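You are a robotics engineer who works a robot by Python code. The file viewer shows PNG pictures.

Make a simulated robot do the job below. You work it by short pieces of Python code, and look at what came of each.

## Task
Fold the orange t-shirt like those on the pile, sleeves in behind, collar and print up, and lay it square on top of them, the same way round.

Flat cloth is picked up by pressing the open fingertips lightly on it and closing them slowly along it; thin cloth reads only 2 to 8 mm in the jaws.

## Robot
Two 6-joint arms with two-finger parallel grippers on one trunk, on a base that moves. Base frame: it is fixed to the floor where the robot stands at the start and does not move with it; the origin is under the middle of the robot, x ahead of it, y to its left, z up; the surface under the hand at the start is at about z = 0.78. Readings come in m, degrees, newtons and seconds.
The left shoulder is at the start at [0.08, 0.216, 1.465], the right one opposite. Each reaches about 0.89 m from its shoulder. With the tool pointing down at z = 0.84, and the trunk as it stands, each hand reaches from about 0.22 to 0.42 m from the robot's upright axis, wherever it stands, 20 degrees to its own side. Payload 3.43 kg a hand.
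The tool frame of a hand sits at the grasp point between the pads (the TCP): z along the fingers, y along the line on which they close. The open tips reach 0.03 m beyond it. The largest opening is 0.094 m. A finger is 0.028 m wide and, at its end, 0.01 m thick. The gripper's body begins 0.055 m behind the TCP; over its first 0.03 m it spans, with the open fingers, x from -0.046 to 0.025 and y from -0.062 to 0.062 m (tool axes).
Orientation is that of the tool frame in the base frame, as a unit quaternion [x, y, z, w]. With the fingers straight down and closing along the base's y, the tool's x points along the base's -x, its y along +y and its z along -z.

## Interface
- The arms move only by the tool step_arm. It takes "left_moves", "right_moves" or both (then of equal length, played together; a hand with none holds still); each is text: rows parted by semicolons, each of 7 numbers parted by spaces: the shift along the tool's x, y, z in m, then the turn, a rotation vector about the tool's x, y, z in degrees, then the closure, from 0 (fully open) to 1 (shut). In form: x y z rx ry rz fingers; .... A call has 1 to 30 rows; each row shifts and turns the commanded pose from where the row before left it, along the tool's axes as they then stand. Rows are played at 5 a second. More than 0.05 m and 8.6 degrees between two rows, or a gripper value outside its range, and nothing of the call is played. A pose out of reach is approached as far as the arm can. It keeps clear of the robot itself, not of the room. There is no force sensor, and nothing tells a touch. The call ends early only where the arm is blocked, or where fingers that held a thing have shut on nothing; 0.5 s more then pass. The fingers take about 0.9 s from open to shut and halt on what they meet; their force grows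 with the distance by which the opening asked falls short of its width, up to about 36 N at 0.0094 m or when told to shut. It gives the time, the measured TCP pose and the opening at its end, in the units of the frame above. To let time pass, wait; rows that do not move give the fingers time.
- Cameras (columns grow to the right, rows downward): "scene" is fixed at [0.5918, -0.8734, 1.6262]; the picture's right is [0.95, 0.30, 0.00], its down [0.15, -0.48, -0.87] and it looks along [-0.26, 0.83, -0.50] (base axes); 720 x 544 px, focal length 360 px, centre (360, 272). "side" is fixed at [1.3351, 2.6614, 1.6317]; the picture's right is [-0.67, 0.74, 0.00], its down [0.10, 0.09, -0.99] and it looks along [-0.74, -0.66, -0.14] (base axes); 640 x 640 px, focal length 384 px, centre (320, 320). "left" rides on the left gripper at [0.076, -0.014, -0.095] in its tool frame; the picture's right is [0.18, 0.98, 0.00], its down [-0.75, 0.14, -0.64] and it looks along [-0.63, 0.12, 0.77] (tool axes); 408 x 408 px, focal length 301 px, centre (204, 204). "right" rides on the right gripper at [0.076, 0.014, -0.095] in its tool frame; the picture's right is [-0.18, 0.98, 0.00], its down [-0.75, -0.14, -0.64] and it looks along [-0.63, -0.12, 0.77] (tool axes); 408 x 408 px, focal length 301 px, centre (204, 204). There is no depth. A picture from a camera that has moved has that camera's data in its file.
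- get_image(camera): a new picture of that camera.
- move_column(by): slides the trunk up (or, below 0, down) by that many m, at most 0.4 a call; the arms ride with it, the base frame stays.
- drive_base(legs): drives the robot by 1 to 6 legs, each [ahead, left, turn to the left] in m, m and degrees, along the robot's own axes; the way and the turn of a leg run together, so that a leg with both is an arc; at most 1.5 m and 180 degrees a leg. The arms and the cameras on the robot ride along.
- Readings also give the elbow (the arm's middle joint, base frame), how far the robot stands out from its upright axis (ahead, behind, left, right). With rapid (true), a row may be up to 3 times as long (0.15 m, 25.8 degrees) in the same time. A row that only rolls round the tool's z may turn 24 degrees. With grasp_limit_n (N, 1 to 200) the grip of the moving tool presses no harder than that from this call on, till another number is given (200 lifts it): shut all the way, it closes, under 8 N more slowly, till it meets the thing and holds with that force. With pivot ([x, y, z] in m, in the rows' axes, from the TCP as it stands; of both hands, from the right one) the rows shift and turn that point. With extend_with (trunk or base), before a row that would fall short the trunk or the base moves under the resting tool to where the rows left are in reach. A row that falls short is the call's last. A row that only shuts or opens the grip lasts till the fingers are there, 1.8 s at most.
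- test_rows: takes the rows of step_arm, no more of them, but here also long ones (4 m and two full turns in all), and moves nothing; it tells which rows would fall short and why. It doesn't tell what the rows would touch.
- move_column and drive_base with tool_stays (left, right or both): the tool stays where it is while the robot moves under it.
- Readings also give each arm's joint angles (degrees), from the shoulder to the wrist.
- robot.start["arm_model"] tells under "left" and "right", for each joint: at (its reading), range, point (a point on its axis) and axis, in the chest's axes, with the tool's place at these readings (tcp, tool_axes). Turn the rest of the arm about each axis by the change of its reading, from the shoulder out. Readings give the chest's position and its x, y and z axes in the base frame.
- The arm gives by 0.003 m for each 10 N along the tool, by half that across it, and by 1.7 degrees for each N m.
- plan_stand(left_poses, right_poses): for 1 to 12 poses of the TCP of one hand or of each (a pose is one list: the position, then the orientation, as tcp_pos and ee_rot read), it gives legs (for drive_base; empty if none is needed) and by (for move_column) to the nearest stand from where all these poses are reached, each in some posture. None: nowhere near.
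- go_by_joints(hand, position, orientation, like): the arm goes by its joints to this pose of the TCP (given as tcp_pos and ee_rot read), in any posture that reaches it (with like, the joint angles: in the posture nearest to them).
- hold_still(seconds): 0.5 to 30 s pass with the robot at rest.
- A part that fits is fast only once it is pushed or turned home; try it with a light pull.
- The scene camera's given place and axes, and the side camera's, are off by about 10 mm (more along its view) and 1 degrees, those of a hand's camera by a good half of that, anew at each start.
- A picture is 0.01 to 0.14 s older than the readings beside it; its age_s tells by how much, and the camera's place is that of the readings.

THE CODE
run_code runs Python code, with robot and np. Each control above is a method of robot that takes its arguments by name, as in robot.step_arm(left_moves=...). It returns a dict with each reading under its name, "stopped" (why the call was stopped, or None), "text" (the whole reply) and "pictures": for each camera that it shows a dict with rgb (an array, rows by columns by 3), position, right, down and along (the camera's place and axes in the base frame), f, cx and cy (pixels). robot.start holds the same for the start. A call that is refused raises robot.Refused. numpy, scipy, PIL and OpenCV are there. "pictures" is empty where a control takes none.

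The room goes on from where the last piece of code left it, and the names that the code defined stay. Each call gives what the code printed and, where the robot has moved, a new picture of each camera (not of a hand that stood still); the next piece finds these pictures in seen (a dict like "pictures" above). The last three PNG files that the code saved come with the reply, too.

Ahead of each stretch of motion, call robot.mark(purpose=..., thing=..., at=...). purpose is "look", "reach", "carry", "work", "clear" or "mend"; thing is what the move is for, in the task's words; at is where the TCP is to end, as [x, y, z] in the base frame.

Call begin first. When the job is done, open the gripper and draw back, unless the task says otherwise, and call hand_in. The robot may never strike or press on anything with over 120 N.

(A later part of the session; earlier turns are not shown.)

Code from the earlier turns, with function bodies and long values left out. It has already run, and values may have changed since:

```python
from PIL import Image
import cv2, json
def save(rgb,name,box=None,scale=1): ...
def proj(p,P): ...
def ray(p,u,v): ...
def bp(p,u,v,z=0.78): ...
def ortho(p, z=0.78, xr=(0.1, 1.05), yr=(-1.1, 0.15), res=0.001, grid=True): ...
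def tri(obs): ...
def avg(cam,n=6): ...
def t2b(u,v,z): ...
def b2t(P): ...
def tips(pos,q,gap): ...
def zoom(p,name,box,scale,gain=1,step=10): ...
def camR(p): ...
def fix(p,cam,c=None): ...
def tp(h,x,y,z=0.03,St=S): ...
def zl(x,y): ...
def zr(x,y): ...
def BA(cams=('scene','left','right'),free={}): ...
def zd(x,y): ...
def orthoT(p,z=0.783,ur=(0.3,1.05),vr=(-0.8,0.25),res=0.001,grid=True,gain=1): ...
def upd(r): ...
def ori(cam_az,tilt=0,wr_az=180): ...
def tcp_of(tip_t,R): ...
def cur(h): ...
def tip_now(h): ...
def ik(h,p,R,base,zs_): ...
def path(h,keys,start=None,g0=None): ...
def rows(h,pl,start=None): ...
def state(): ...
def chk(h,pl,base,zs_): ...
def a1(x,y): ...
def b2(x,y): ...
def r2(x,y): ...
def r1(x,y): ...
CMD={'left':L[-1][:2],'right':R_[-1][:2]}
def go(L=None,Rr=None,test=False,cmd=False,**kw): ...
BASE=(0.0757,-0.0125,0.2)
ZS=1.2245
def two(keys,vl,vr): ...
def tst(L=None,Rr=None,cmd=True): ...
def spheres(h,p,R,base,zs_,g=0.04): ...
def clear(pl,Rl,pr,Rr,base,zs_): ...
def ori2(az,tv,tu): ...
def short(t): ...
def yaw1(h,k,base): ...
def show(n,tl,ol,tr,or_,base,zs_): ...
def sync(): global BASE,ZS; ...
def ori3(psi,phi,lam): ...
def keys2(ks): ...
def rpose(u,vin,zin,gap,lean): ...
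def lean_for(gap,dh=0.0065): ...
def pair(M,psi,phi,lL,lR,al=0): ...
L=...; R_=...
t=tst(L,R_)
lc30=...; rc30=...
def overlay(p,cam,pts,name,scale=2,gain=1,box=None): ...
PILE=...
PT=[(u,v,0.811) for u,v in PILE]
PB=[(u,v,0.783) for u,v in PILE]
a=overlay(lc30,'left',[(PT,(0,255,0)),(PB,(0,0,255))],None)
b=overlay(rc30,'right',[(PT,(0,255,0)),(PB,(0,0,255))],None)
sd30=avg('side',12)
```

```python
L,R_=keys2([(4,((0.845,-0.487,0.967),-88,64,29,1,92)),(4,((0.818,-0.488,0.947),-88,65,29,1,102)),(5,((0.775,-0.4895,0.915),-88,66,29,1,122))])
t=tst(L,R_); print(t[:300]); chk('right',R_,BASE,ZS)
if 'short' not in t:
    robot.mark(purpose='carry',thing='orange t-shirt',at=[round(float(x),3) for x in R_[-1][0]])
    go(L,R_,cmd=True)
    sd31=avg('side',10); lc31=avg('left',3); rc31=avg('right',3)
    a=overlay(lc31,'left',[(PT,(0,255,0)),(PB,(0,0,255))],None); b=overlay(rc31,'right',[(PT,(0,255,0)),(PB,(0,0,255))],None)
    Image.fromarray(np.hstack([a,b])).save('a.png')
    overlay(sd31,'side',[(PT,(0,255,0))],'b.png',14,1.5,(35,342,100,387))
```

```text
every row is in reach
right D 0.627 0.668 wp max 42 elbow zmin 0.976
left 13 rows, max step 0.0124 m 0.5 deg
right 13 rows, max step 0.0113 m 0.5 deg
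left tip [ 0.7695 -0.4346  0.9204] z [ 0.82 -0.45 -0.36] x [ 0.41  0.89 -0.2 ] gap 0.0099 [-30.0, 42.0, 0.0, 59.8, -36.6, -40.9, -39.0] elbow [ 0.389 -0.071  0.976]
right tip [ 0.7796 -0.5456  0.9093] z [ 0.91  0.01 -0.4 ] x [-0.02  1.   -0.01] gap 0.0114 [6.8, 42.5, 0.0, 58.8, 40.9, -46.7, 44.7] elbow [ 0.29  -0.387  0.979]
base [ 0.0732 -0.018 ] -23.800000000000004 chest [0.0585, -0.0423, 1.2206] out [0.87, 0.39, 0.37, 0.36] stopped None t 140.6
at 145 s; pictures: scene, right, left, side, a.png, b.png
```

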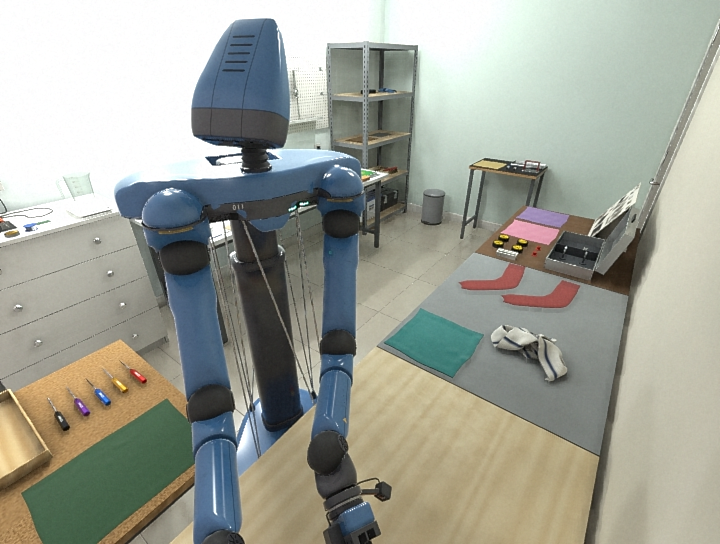

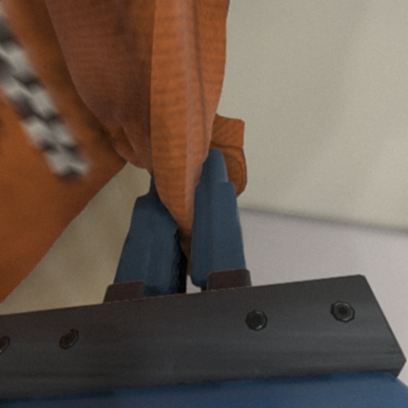

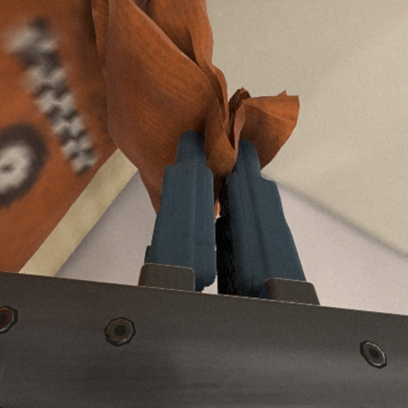

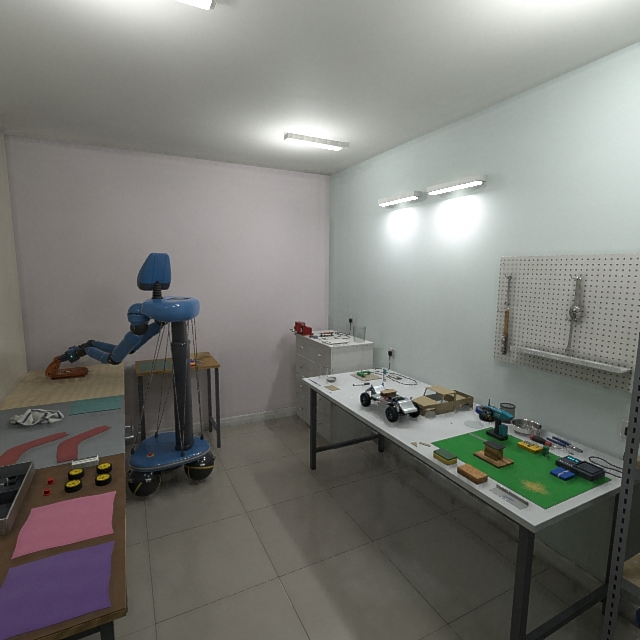

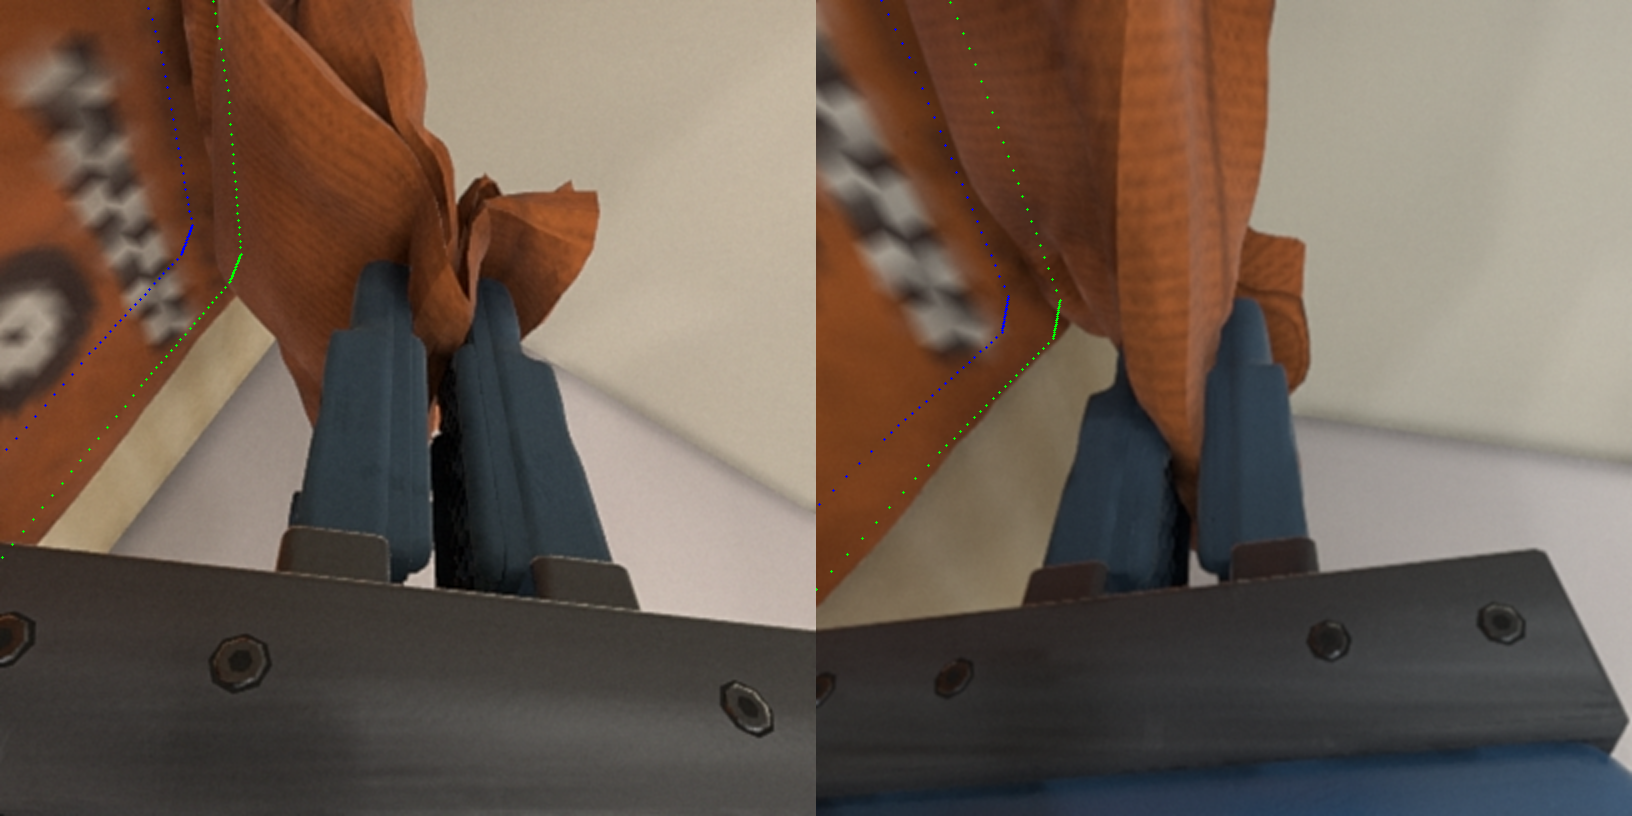

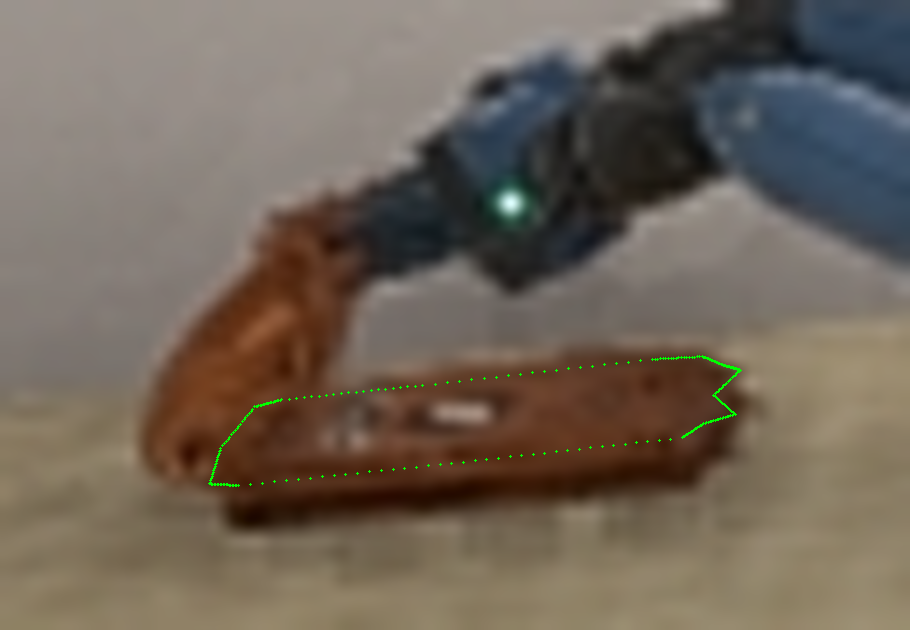

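```python
L,R_=keys2([(5,((0.728,-0.491,0.893),-88,66,29,1,145)),(6,((0.69,-0.4925,0.852),-88,63,29,1,170))])
t=tst(L,R_); print(t[:300]); chk('right',R_,BASE,ZS)
def look(n,box=(35,342,110,387)):
    g=globals(); g['sd%d'%n]=sd=avg('side',10); g['lc%d'%n]=lc=avg('left',3); g['rc%d'%n]=rc=avg('right',3)
    a=overlay(lc,'left',[(PT,(0,255,0)),(PB,(0,0,255))],None); b=overlay(rc,'right',[(PT,(0,255,0)),(PB,(0,0,255))],None)
    Image.fromarray(np.hstack([a,b])).save('a.png')
    overlay(sd,'side',[(PT,(0,255,0))],'b.png',14,1.5,box)
if 'short' not in t:
    robot.mark(purpose='carry',thing='orange t-shirt',at=[round(float(x),3) for x in R_[-1][0]])
    go(L,R_,cmd=True); look(32)
```

```text
every row is in reach
right D 0.588 0.62 wp max 48 elbow zmin 0.922
left 11 rows, max step 0.0117 m 0.5 deg
right 11 rows, max step 0.0106 m 0.5 deg
left tip [ 0.6819 -0.4376  0.8534] z [ 0.8  -0.46 -0.4 ] x [ 0.4   0.89 -0.22] gap 0.0099 [-37.2, 32.5, 0.0, 66.2, -43.0, -44.3, -28.8] elbow [ 0.34  -0.051  0.935]
right tip [ 0.6979 -0.5487  0.8504] z [ 0.89  0.02 -0.45] x [-0.02  1.   -0.01] gap 0.0114 [11.3, 29.5, 0.0, 73.2, 41.1, -52.9, 43.4] elbow [ 0.228 -0.369  0.924]
base [ 0.0732 -0.018 ] -23.800000000000004 chest [0.0587, -0.0422, 1.2206] out [0.8, 0.39, 0.37, 0.38] stopped None t 151.3
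at 154 s; pictures: scene, right, left, side, a.png, b.png
```

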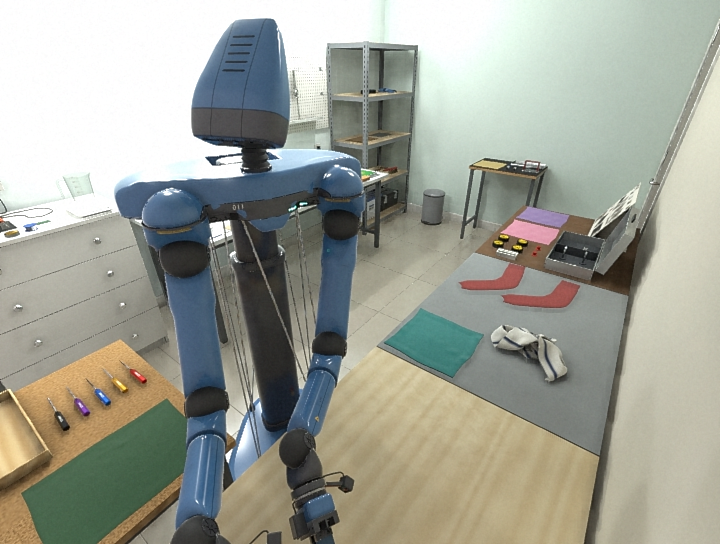

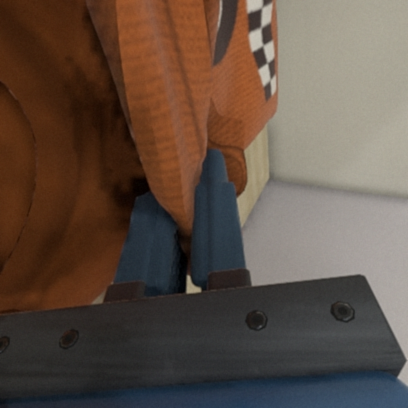

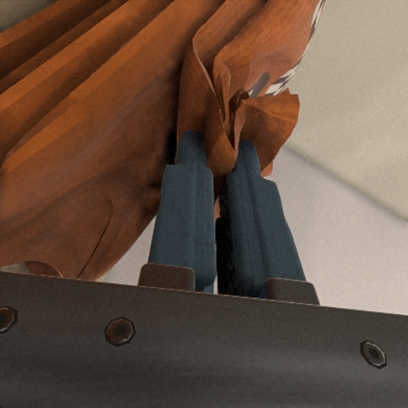

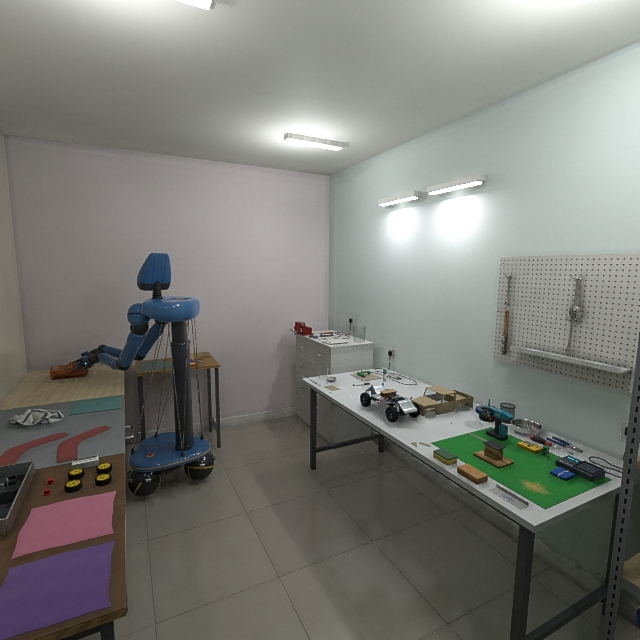

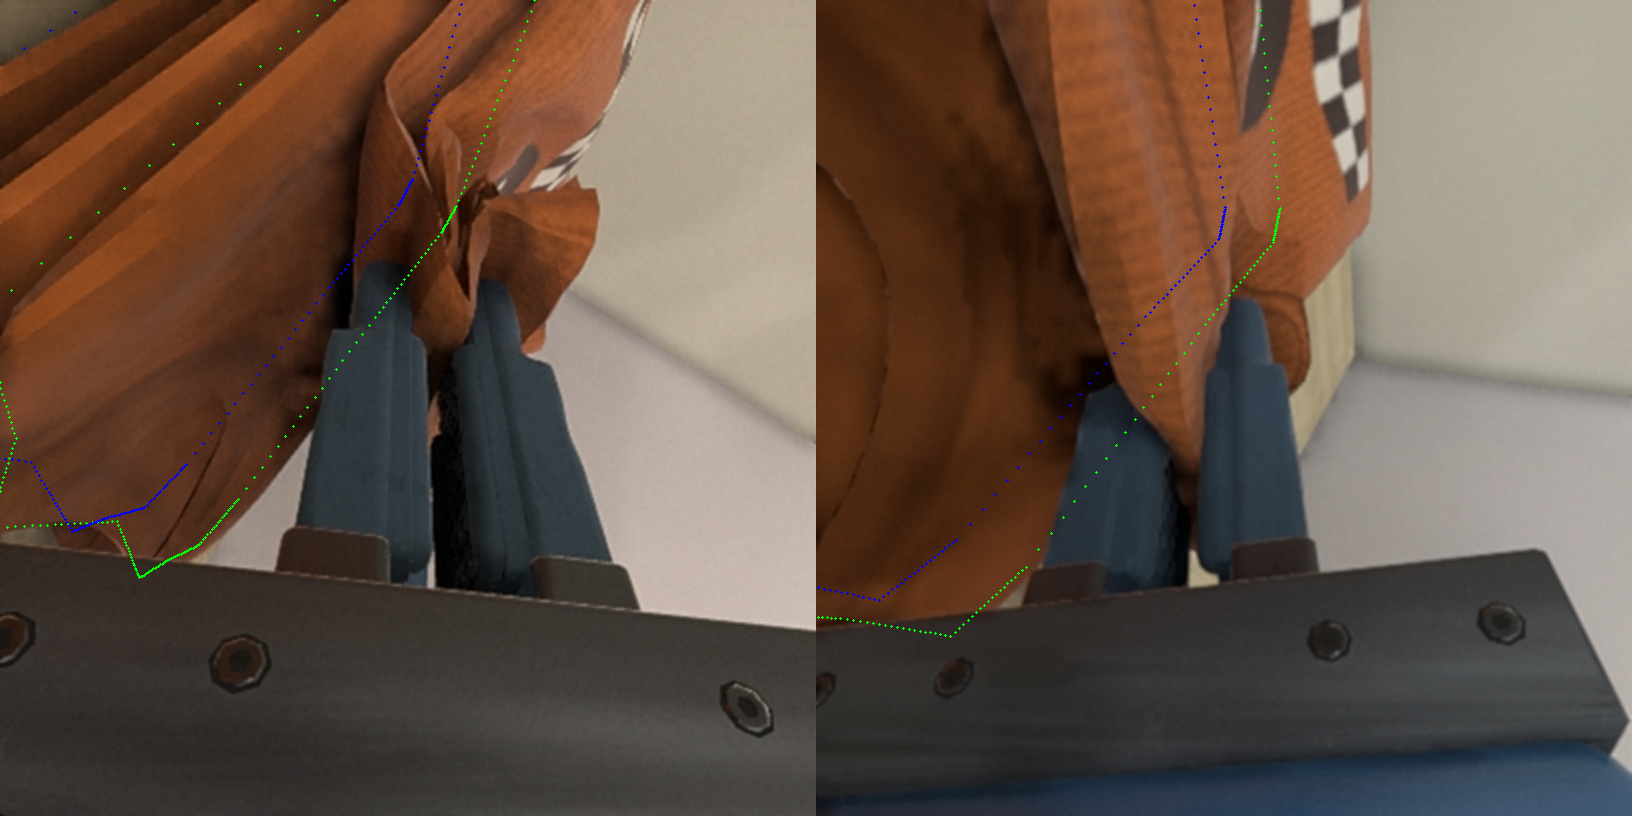

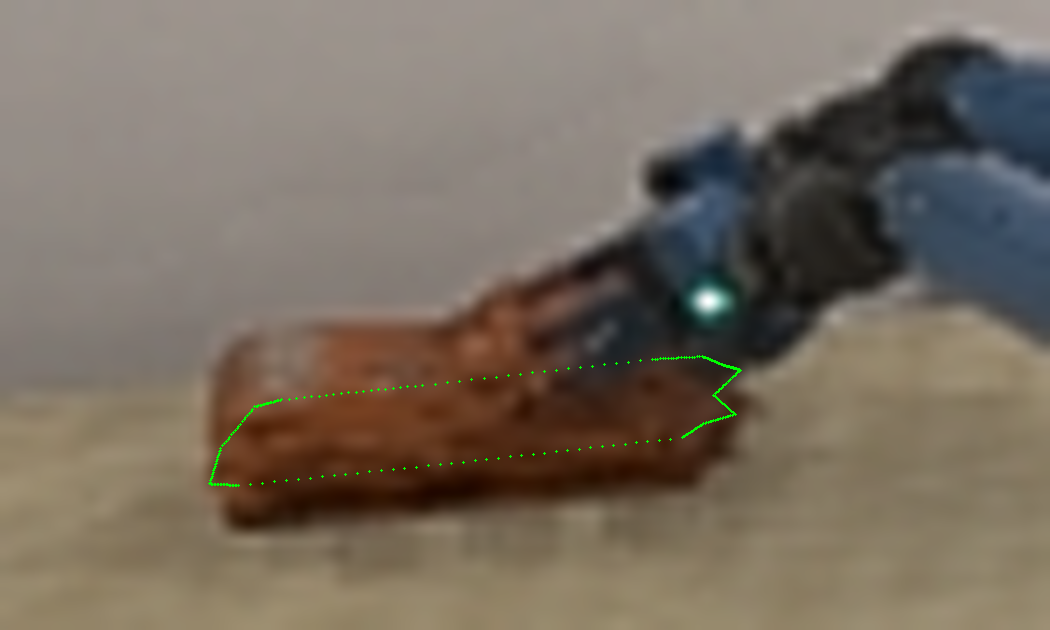

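```python
state()
lc32=avg('left',6); rc32=avg('right',6)
zoom(lc32,'a.png',(160,0,340,180),5,1.3,10)
zoom(rc32,'b.png',(160,0,340,180),5,1.3,10)
sd32=avg('side',20)
zoom(sd32,'c.png',(40,350,100,390),16,1.7,5)
```

```text
left tip [ 0.6819 -0.4376  0.8534] z [ 0.8  -0.46 -0.4 ] x [ 0.4   0.89 -0.22] gap 0.0099 [-37.2, 32.5, 0.0, 66.2, -43.0, -44.3, -28.8] elbow [ 0.34  -0.051  0.935]
right tip [ 0.6979 -0.5487  0.8504] z [ 0.89  0.02 -0.45] x [-0.02  1.   -0.01] gap 0.0114 [11.3, 29.5, 0.0, 73.2, 41.1, -52.9, 43.4] elbow [ 0.228 -0.369  0.924]
base [ 0.0732 -0.018 ] -23.800000000000004 chest [0.0587, -0.0422, 1.2206] out [0.8, 0.39, 0.37, 0.38] stopped None t 151.3
at 154 s; pictures: a.png, b.png, c.png
```

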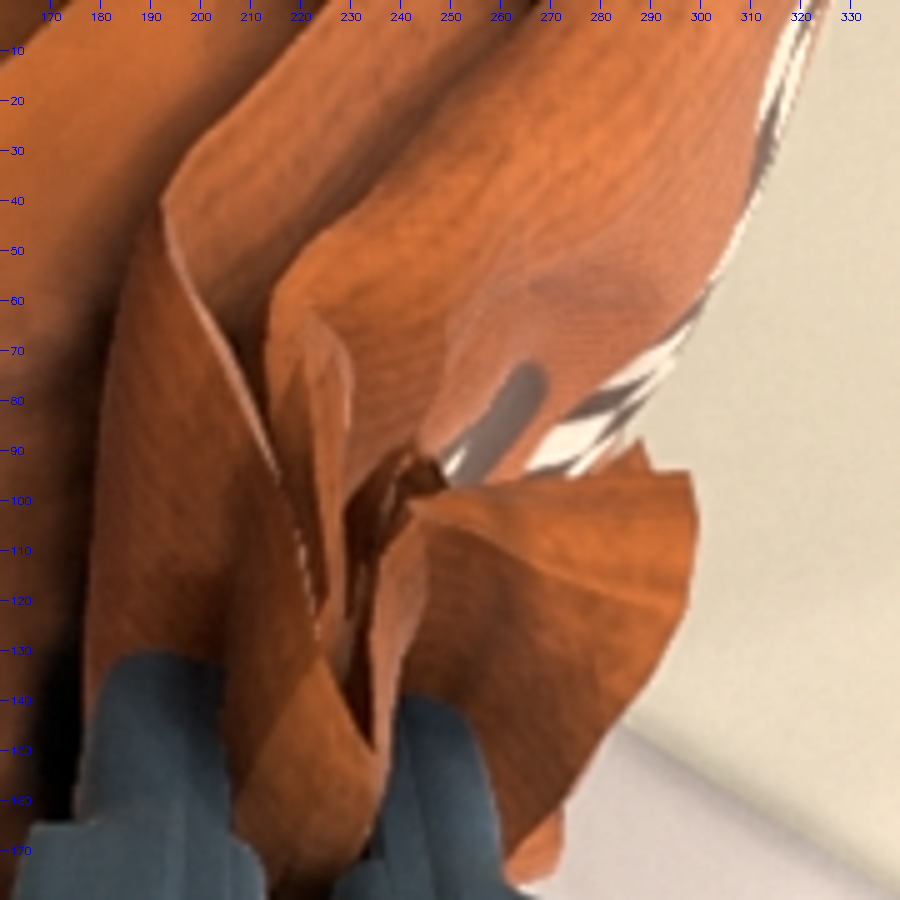

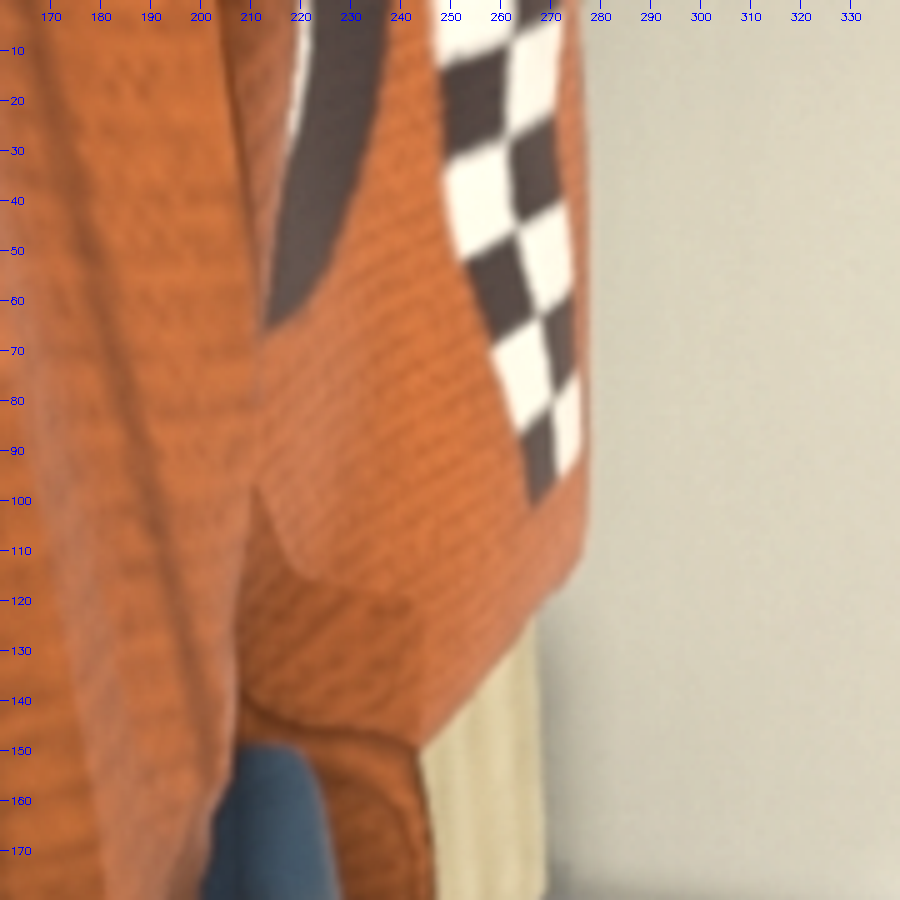

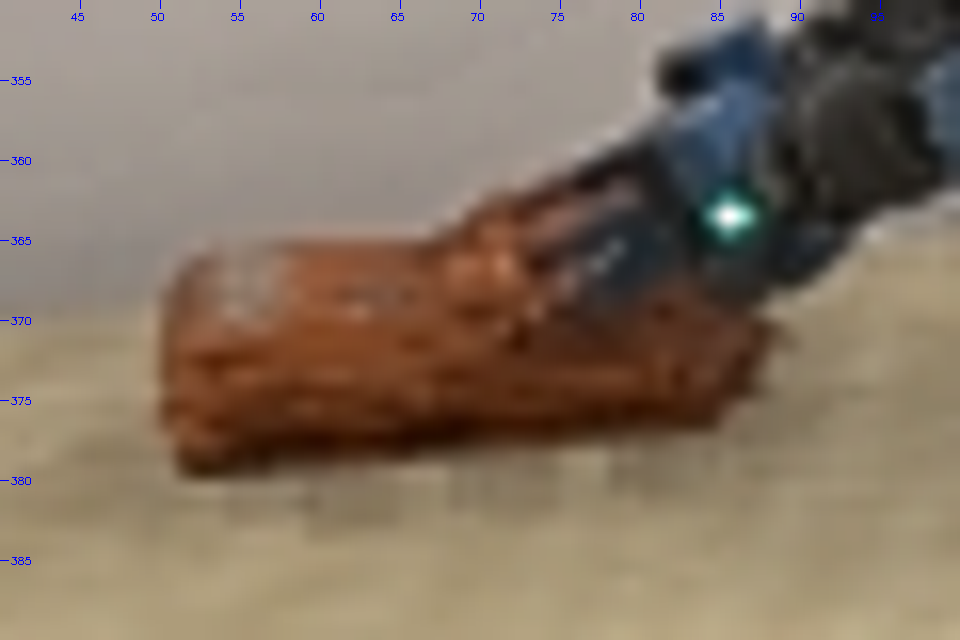

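```python
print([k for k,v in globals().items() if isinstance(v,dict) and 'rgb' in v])
rf=fix(rc32,'right'); sdf=fix(sd32,'side')
print('cam',b2t(rf['position']))
pts={'near end':(266.5,101.5),'n1':(263,87),'n2':(258,70),'n3':(251.5,52),'n4':(248.5,33),'n5':(247.5,14),'m1':(270.5,80),'m2':(267.5,63),'m3':(263,46),'m4':(261.5,27.5),'m5':(262,8),'corner':(277,110),'edge':(244,150),'wheel far':(237.5,5),'wheel right':(214,66)}
for z in (0.84,0.85,0.86):
    print(z,{k:tuple(np.round(b2t(bp(rf,*p,z))[:2],3).tolist()) for k,p in pts.items()})
for t in [(0.762,-0.49,0.85),(0.81,-0.49,0.85),(0.845,-0.58,0.835),(0.845,-0.40,0.835),(0.80,-0.58,0.85),(0.80,-0.40,0.85),(0.7325,-0.49,0.811)]:
    print(t,np.round(proj(sdf,t2b(*t))[0],1))
```

```text
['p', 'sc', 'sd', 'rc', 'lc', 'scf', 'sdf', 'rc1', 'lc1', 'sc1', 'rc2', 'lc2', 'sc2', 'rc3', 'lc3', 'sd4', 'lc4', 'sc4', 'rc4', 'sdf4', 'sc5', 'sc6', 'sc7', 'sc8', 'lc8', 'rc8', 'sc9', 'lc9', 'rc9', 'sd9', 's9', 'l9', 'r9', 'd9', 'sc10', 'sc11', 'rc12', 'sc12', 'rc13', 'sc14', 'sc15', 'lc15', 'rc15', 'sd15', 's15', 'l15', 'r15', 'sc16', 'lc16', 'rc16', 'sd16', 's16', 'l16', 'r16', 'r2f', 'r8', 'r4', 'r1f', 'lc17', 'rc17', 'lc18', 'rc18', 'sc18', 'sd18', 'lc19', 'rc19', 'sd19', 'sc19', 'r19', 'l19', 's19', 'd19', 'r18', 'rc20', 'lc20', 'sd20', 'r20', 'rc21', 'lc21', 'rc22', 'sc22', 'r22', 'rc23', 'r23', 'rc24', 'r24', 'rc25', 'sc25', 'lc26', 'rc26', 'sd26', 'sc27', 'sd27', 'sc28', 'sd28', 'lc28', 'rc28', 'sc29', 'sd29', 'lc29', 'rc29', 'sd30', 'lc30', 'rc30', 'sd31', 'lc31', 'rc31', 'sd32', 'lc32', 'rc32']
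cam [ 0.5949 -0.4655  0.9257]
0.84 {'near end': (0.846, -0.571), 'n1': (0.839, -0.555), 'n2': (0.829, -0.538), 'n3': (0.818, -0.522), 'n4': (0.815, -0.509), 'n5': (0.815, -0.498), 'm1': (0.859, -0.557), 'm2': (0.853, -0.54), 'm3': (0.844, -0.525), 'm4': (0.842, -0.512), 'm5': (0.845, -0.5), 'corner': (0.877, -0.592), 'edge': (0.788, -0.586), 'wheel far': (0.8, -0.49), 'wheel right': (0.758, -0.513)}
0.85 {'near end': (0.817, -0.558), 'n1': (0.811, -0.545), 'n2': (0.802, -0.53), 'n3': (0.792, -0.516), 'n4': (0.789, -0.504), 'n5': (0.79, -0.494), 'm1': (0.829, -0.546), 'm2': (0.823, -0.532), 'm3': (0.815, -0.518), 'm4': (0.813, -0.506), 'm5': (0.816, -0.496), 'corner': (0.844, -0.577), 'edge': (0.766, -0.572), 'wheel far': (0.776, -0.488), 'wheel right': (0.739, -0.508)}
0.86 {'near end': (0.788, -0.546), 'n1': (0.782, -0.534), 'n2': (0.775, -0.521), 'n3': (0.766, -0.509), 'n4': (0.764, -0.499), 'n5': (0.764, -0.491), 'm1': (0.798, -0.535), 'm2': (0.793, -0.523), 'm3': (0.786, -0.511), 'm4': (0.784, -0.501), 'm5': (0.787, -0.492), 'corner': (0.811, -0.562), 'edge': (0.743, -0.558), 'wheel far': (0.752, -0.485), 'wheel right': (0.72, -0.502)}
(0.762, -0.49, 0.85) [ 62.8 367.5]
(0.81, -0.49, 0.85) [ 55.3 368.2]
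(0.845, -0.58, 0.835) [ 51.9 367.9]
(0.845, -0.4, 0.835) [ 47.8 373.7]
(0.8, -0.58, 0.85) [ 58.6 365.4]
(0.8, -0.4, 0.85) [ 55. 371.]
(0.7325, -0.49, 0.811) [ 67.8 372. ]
at 154 s; pictures: none, as the robot has not moved
```

```python
ims=[]
for nm,z in (('sc',0.783),('sc16',0.79),('sc19',0.80)):
    p=fix(globals()[nm],'scene') 
    ims.append(orthoT(p,z,(0.33,0.95),(-0.45,0.3),0.0012))
Image.fromarray(np.hstack(ims)).save('a.png')
Image.fromarray(np.hstack([globals()[k]['rgb'] for k in ('rc19','lc19','rc21','lc21')])).save('b.png')
Image.fromarray(np.hstack([globals()[k]['rgb'] for k in ('rc23','rc25','rc26','lc26')])).save('c.png')
```

```text
at 154 s; pictures: a.png, b.png, c.png
```

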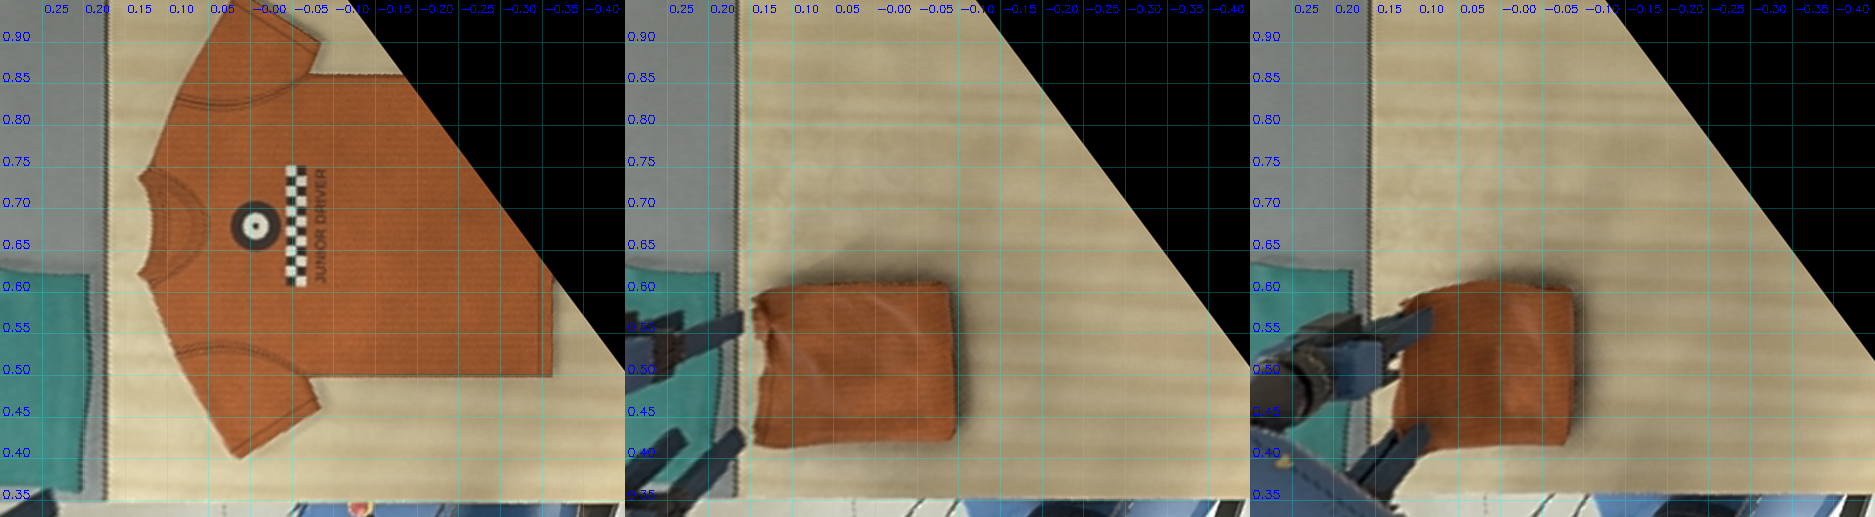

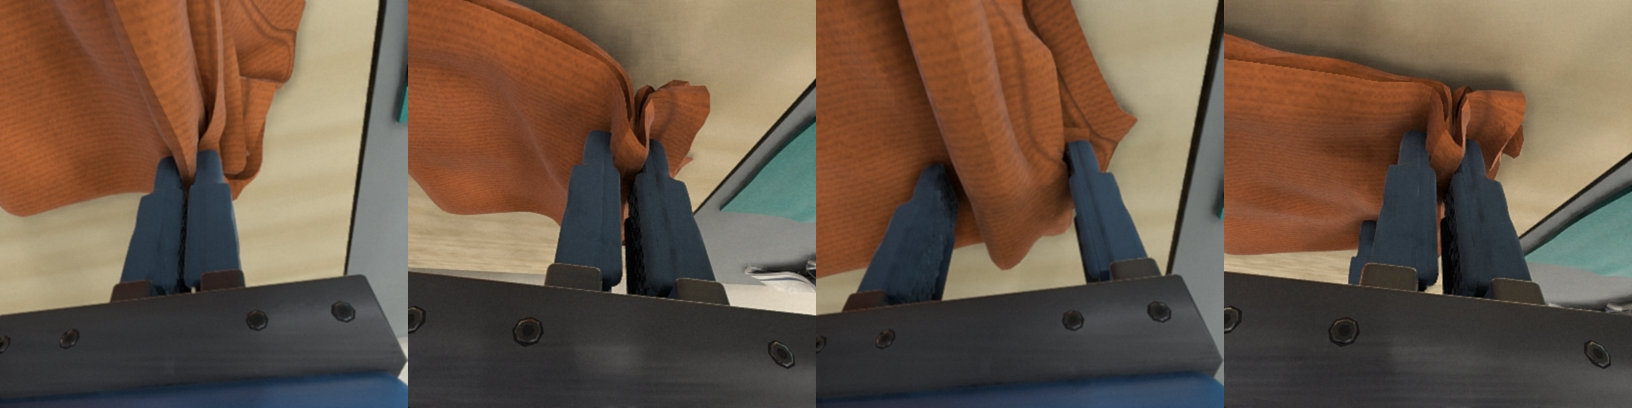

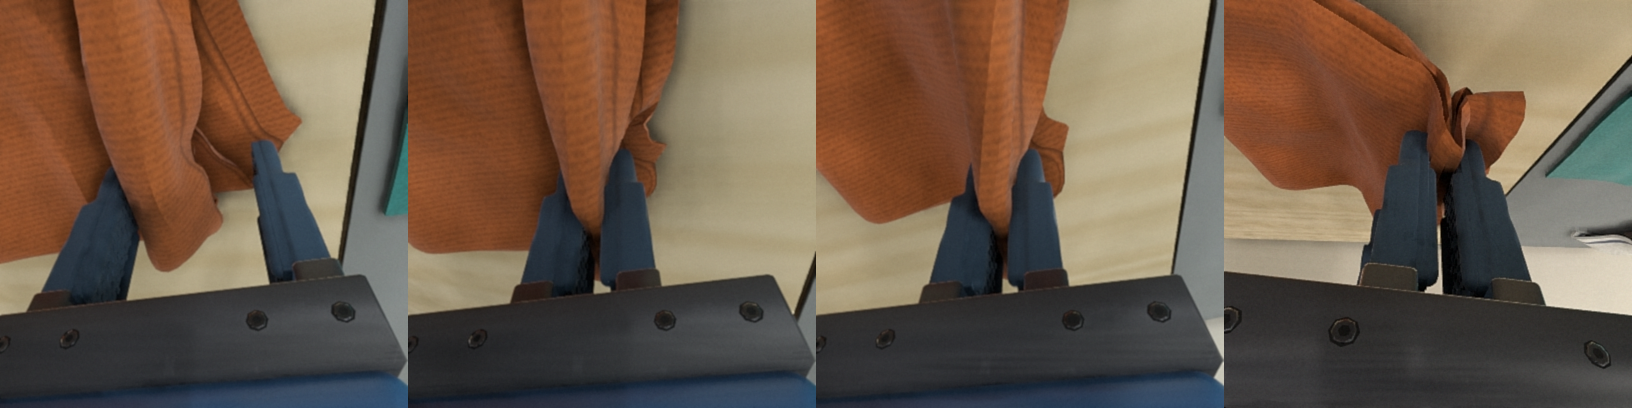

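```python
a1=((0.686,-0.4935,0.843),-91,62,29,1,178)
L,R_=keys2([(4,a1)])
tl,ol,tr,or_=pair(*a1); show('a1',tl,ol,tr,or_,BASE,ZS)
t=tst(L,R_); print(t[:300])
if 'short' not in t:
    robot.mark(purpose='carry',thing='orange t-shirt',at=[round(float(x),3) for x in R_[-1][0]])
    go(L,R_,cmd=True)
    rc33=avg('right',3); lc33=avg('left',3)
    g=0.63
    L=[(CMD['left'][0],CMD['left'][1],g)]; R_=[(CMD['right'][0],CMD['right'][1],g)]
    d1=np.array([-0.025,0,0.003]); d2=np.array([-0.08,0,0.016])
    L+=path('left',[(4,tl+d1,ol,g),(6,tl+d2,ol,g)],start=CMD['left'],g0=g)
    R_+=path('right',[(4,tr+d1,or_,g),(6,tr+d2,or_,g)],start=CMD['right'],g0=g)
    t=tst(L,R_); print(t[:300]); print([round(float(clear(a[0],a[1],b[0],b[1],BASE,ZS)[0]),3) for a,b in zip(L,R_)])
    if 'short' not in t:
        robot.mark(purpose='clear',thing='orange t-shirt',at=[round(float(x),3) for x in R_[-1][0]])
        go(L,R_,cmd=True); look(34)
```

```text
a1       clear 0.014 (29,31)  L D 0.607 wp 37 yaw -36 E [ 0.342 -0.044  0.929] | R D 0.582 wp 47 yaw -11 E [ 0.223 -0.361  0.915]
every row is in reach
left 4 rows, max step 0.0024 m 0.8 deg
right 4 rows, max step 0.0025 m 0.8 deg
left tip [ 0.6802 -0.4383  0.8436] z [ 0.77 -0.5  -0.41] x [ 0.44  0.87 -0.23] gap 0.0099 [-36.2, 31.6, 0.0, 66.7, -38.2, -41.8, -33.3] elbow [ 0.34  -0.045  0.931]
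right tip [ 0.6905 -0.5498  0.8424] z [ 0.88 -0.03 -0.47] x [ 0.03  1.   -0.01] gap 0.0114 [10.8, 27.7, 0.0, 75.4, 37.1, -51.8, 47.7] elbow [ 0.222 -0.362  0.917]
base [ 0.0732 -0.018 ] -23.800000000000004 chest [0.0585, -0.0421, 1.2206] out [0.8, 0.39, 0.37, 0.38] stopped None t 155.1
every row is in reach
[0.014, 0.014, 0.014, 0.014, 0.014, 0.014, 0.014, 0.014, 0.014, 0.014, 0.014]
left 11 rows, max step 0.0110 m 0.0 deg
right 11 rows, max step 0.0110 m 0.0 deg
left tip [ 0.6004 -0.4384  0.859 ] z [ 0.77 -0.5  -0.41] x [ 0.44  0.87 -0.23] gap 0.0351 [-44.1, 25.5, 0.0, 79.5, -41.4, -52.0, -31.1] elbow [ 0.301 -0.029  0.91 ]
right tip [ 0.6106 -0.5499  0.8585] z [ 0.88 -0.03 -0.47] x [ 0.03  1.   -0.01] gap 0.0342 [16.5, 17.8, 0.0, 93.7, 38.3, -61.9, 48.6] elbow [ 0.167 -0.343  0.887]
base [ 0.0733 -0.0181] -23.800000000000004 chest [0.0588, -0.0424, 1.2206] out [0.73, 0.39, 0.37, 0.41] stopped None t 158.4
at 158 s; pictures: scene, right, left, side, a.png, b.png
```

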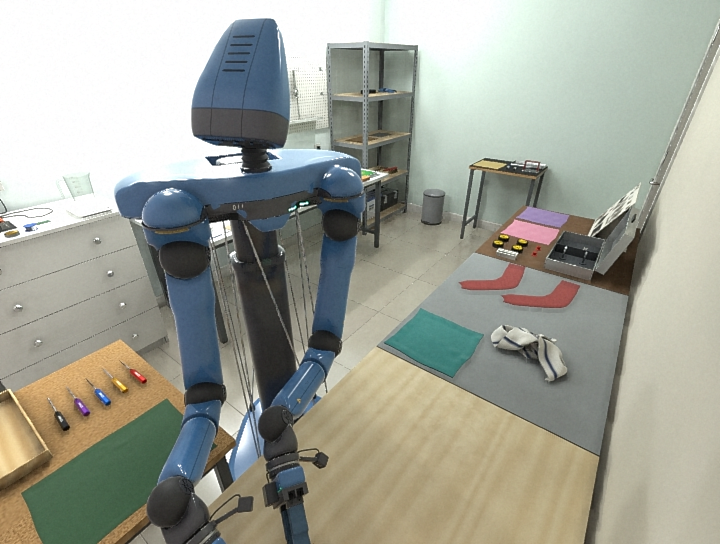

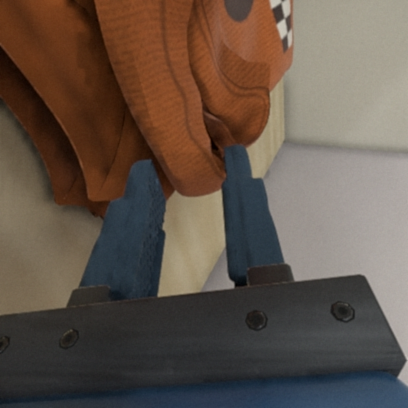

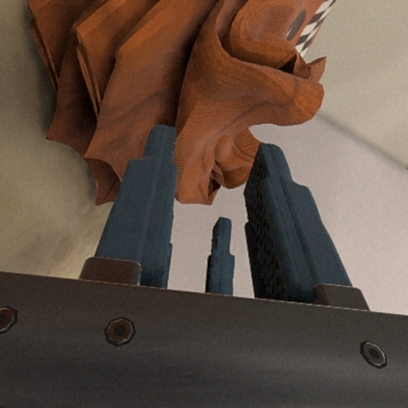

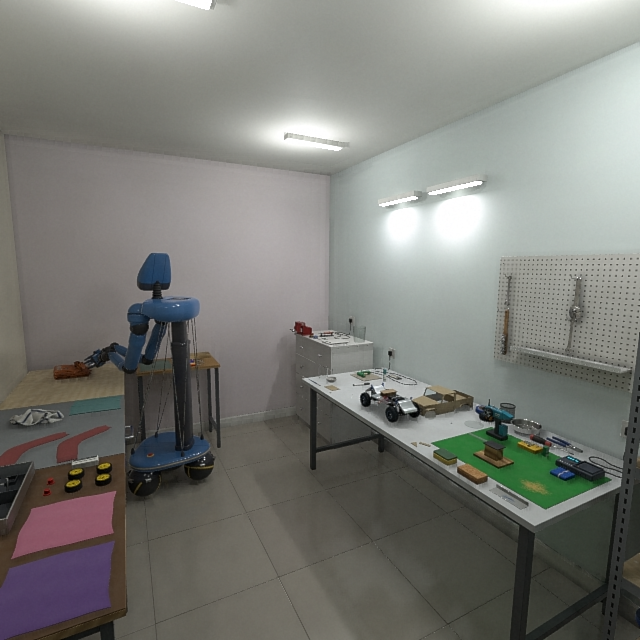

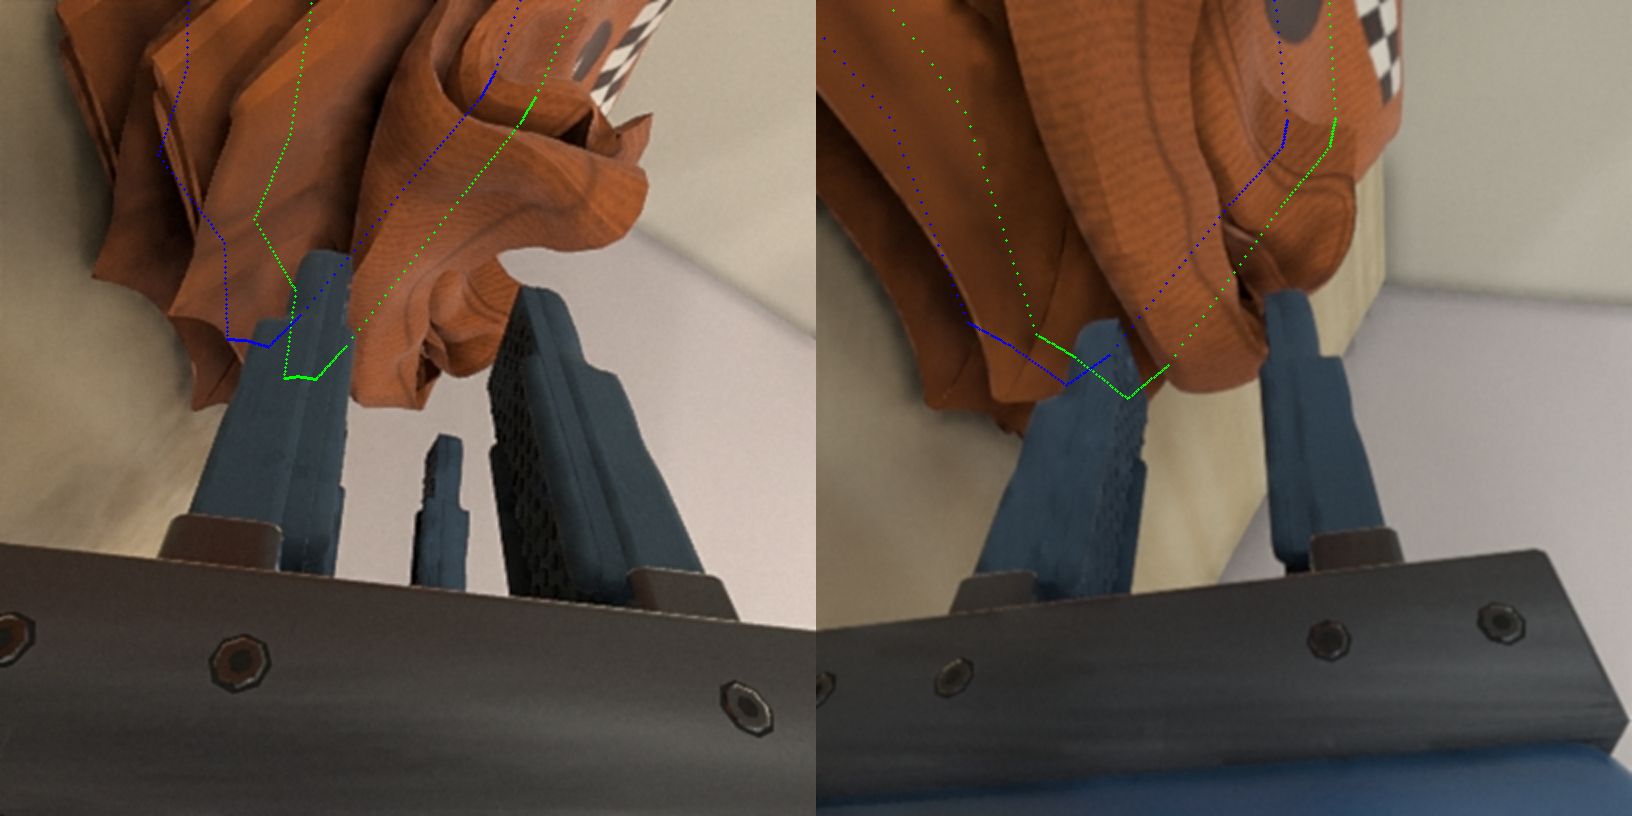

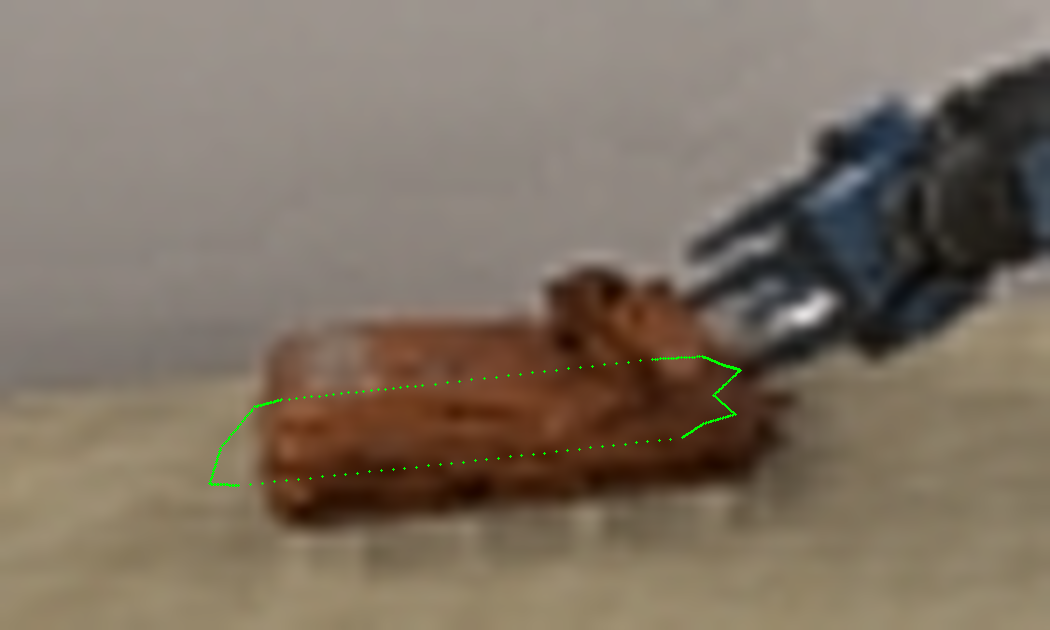

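```python
a=overlay(lc33,'left',[(PT,(0,255,0)),(PB,(0,0,255))],None); b=overlay(rc33,'right',[(PT,(0,255,0)),(PB,(0,0,255))],None)
Image.fromarray(np.hstack([a,b])).save('a.png')
lc34=avg('left',8); rc34=avg('right',8)
zoom(lc34,'b.png',(0,0,350,230),4,1.5,10)
zoom(rc34,'c.png',(0,0,320,230),4,1.6,10)
```

```text
at 158 s; pictures: a.png, b.png, c.png
```

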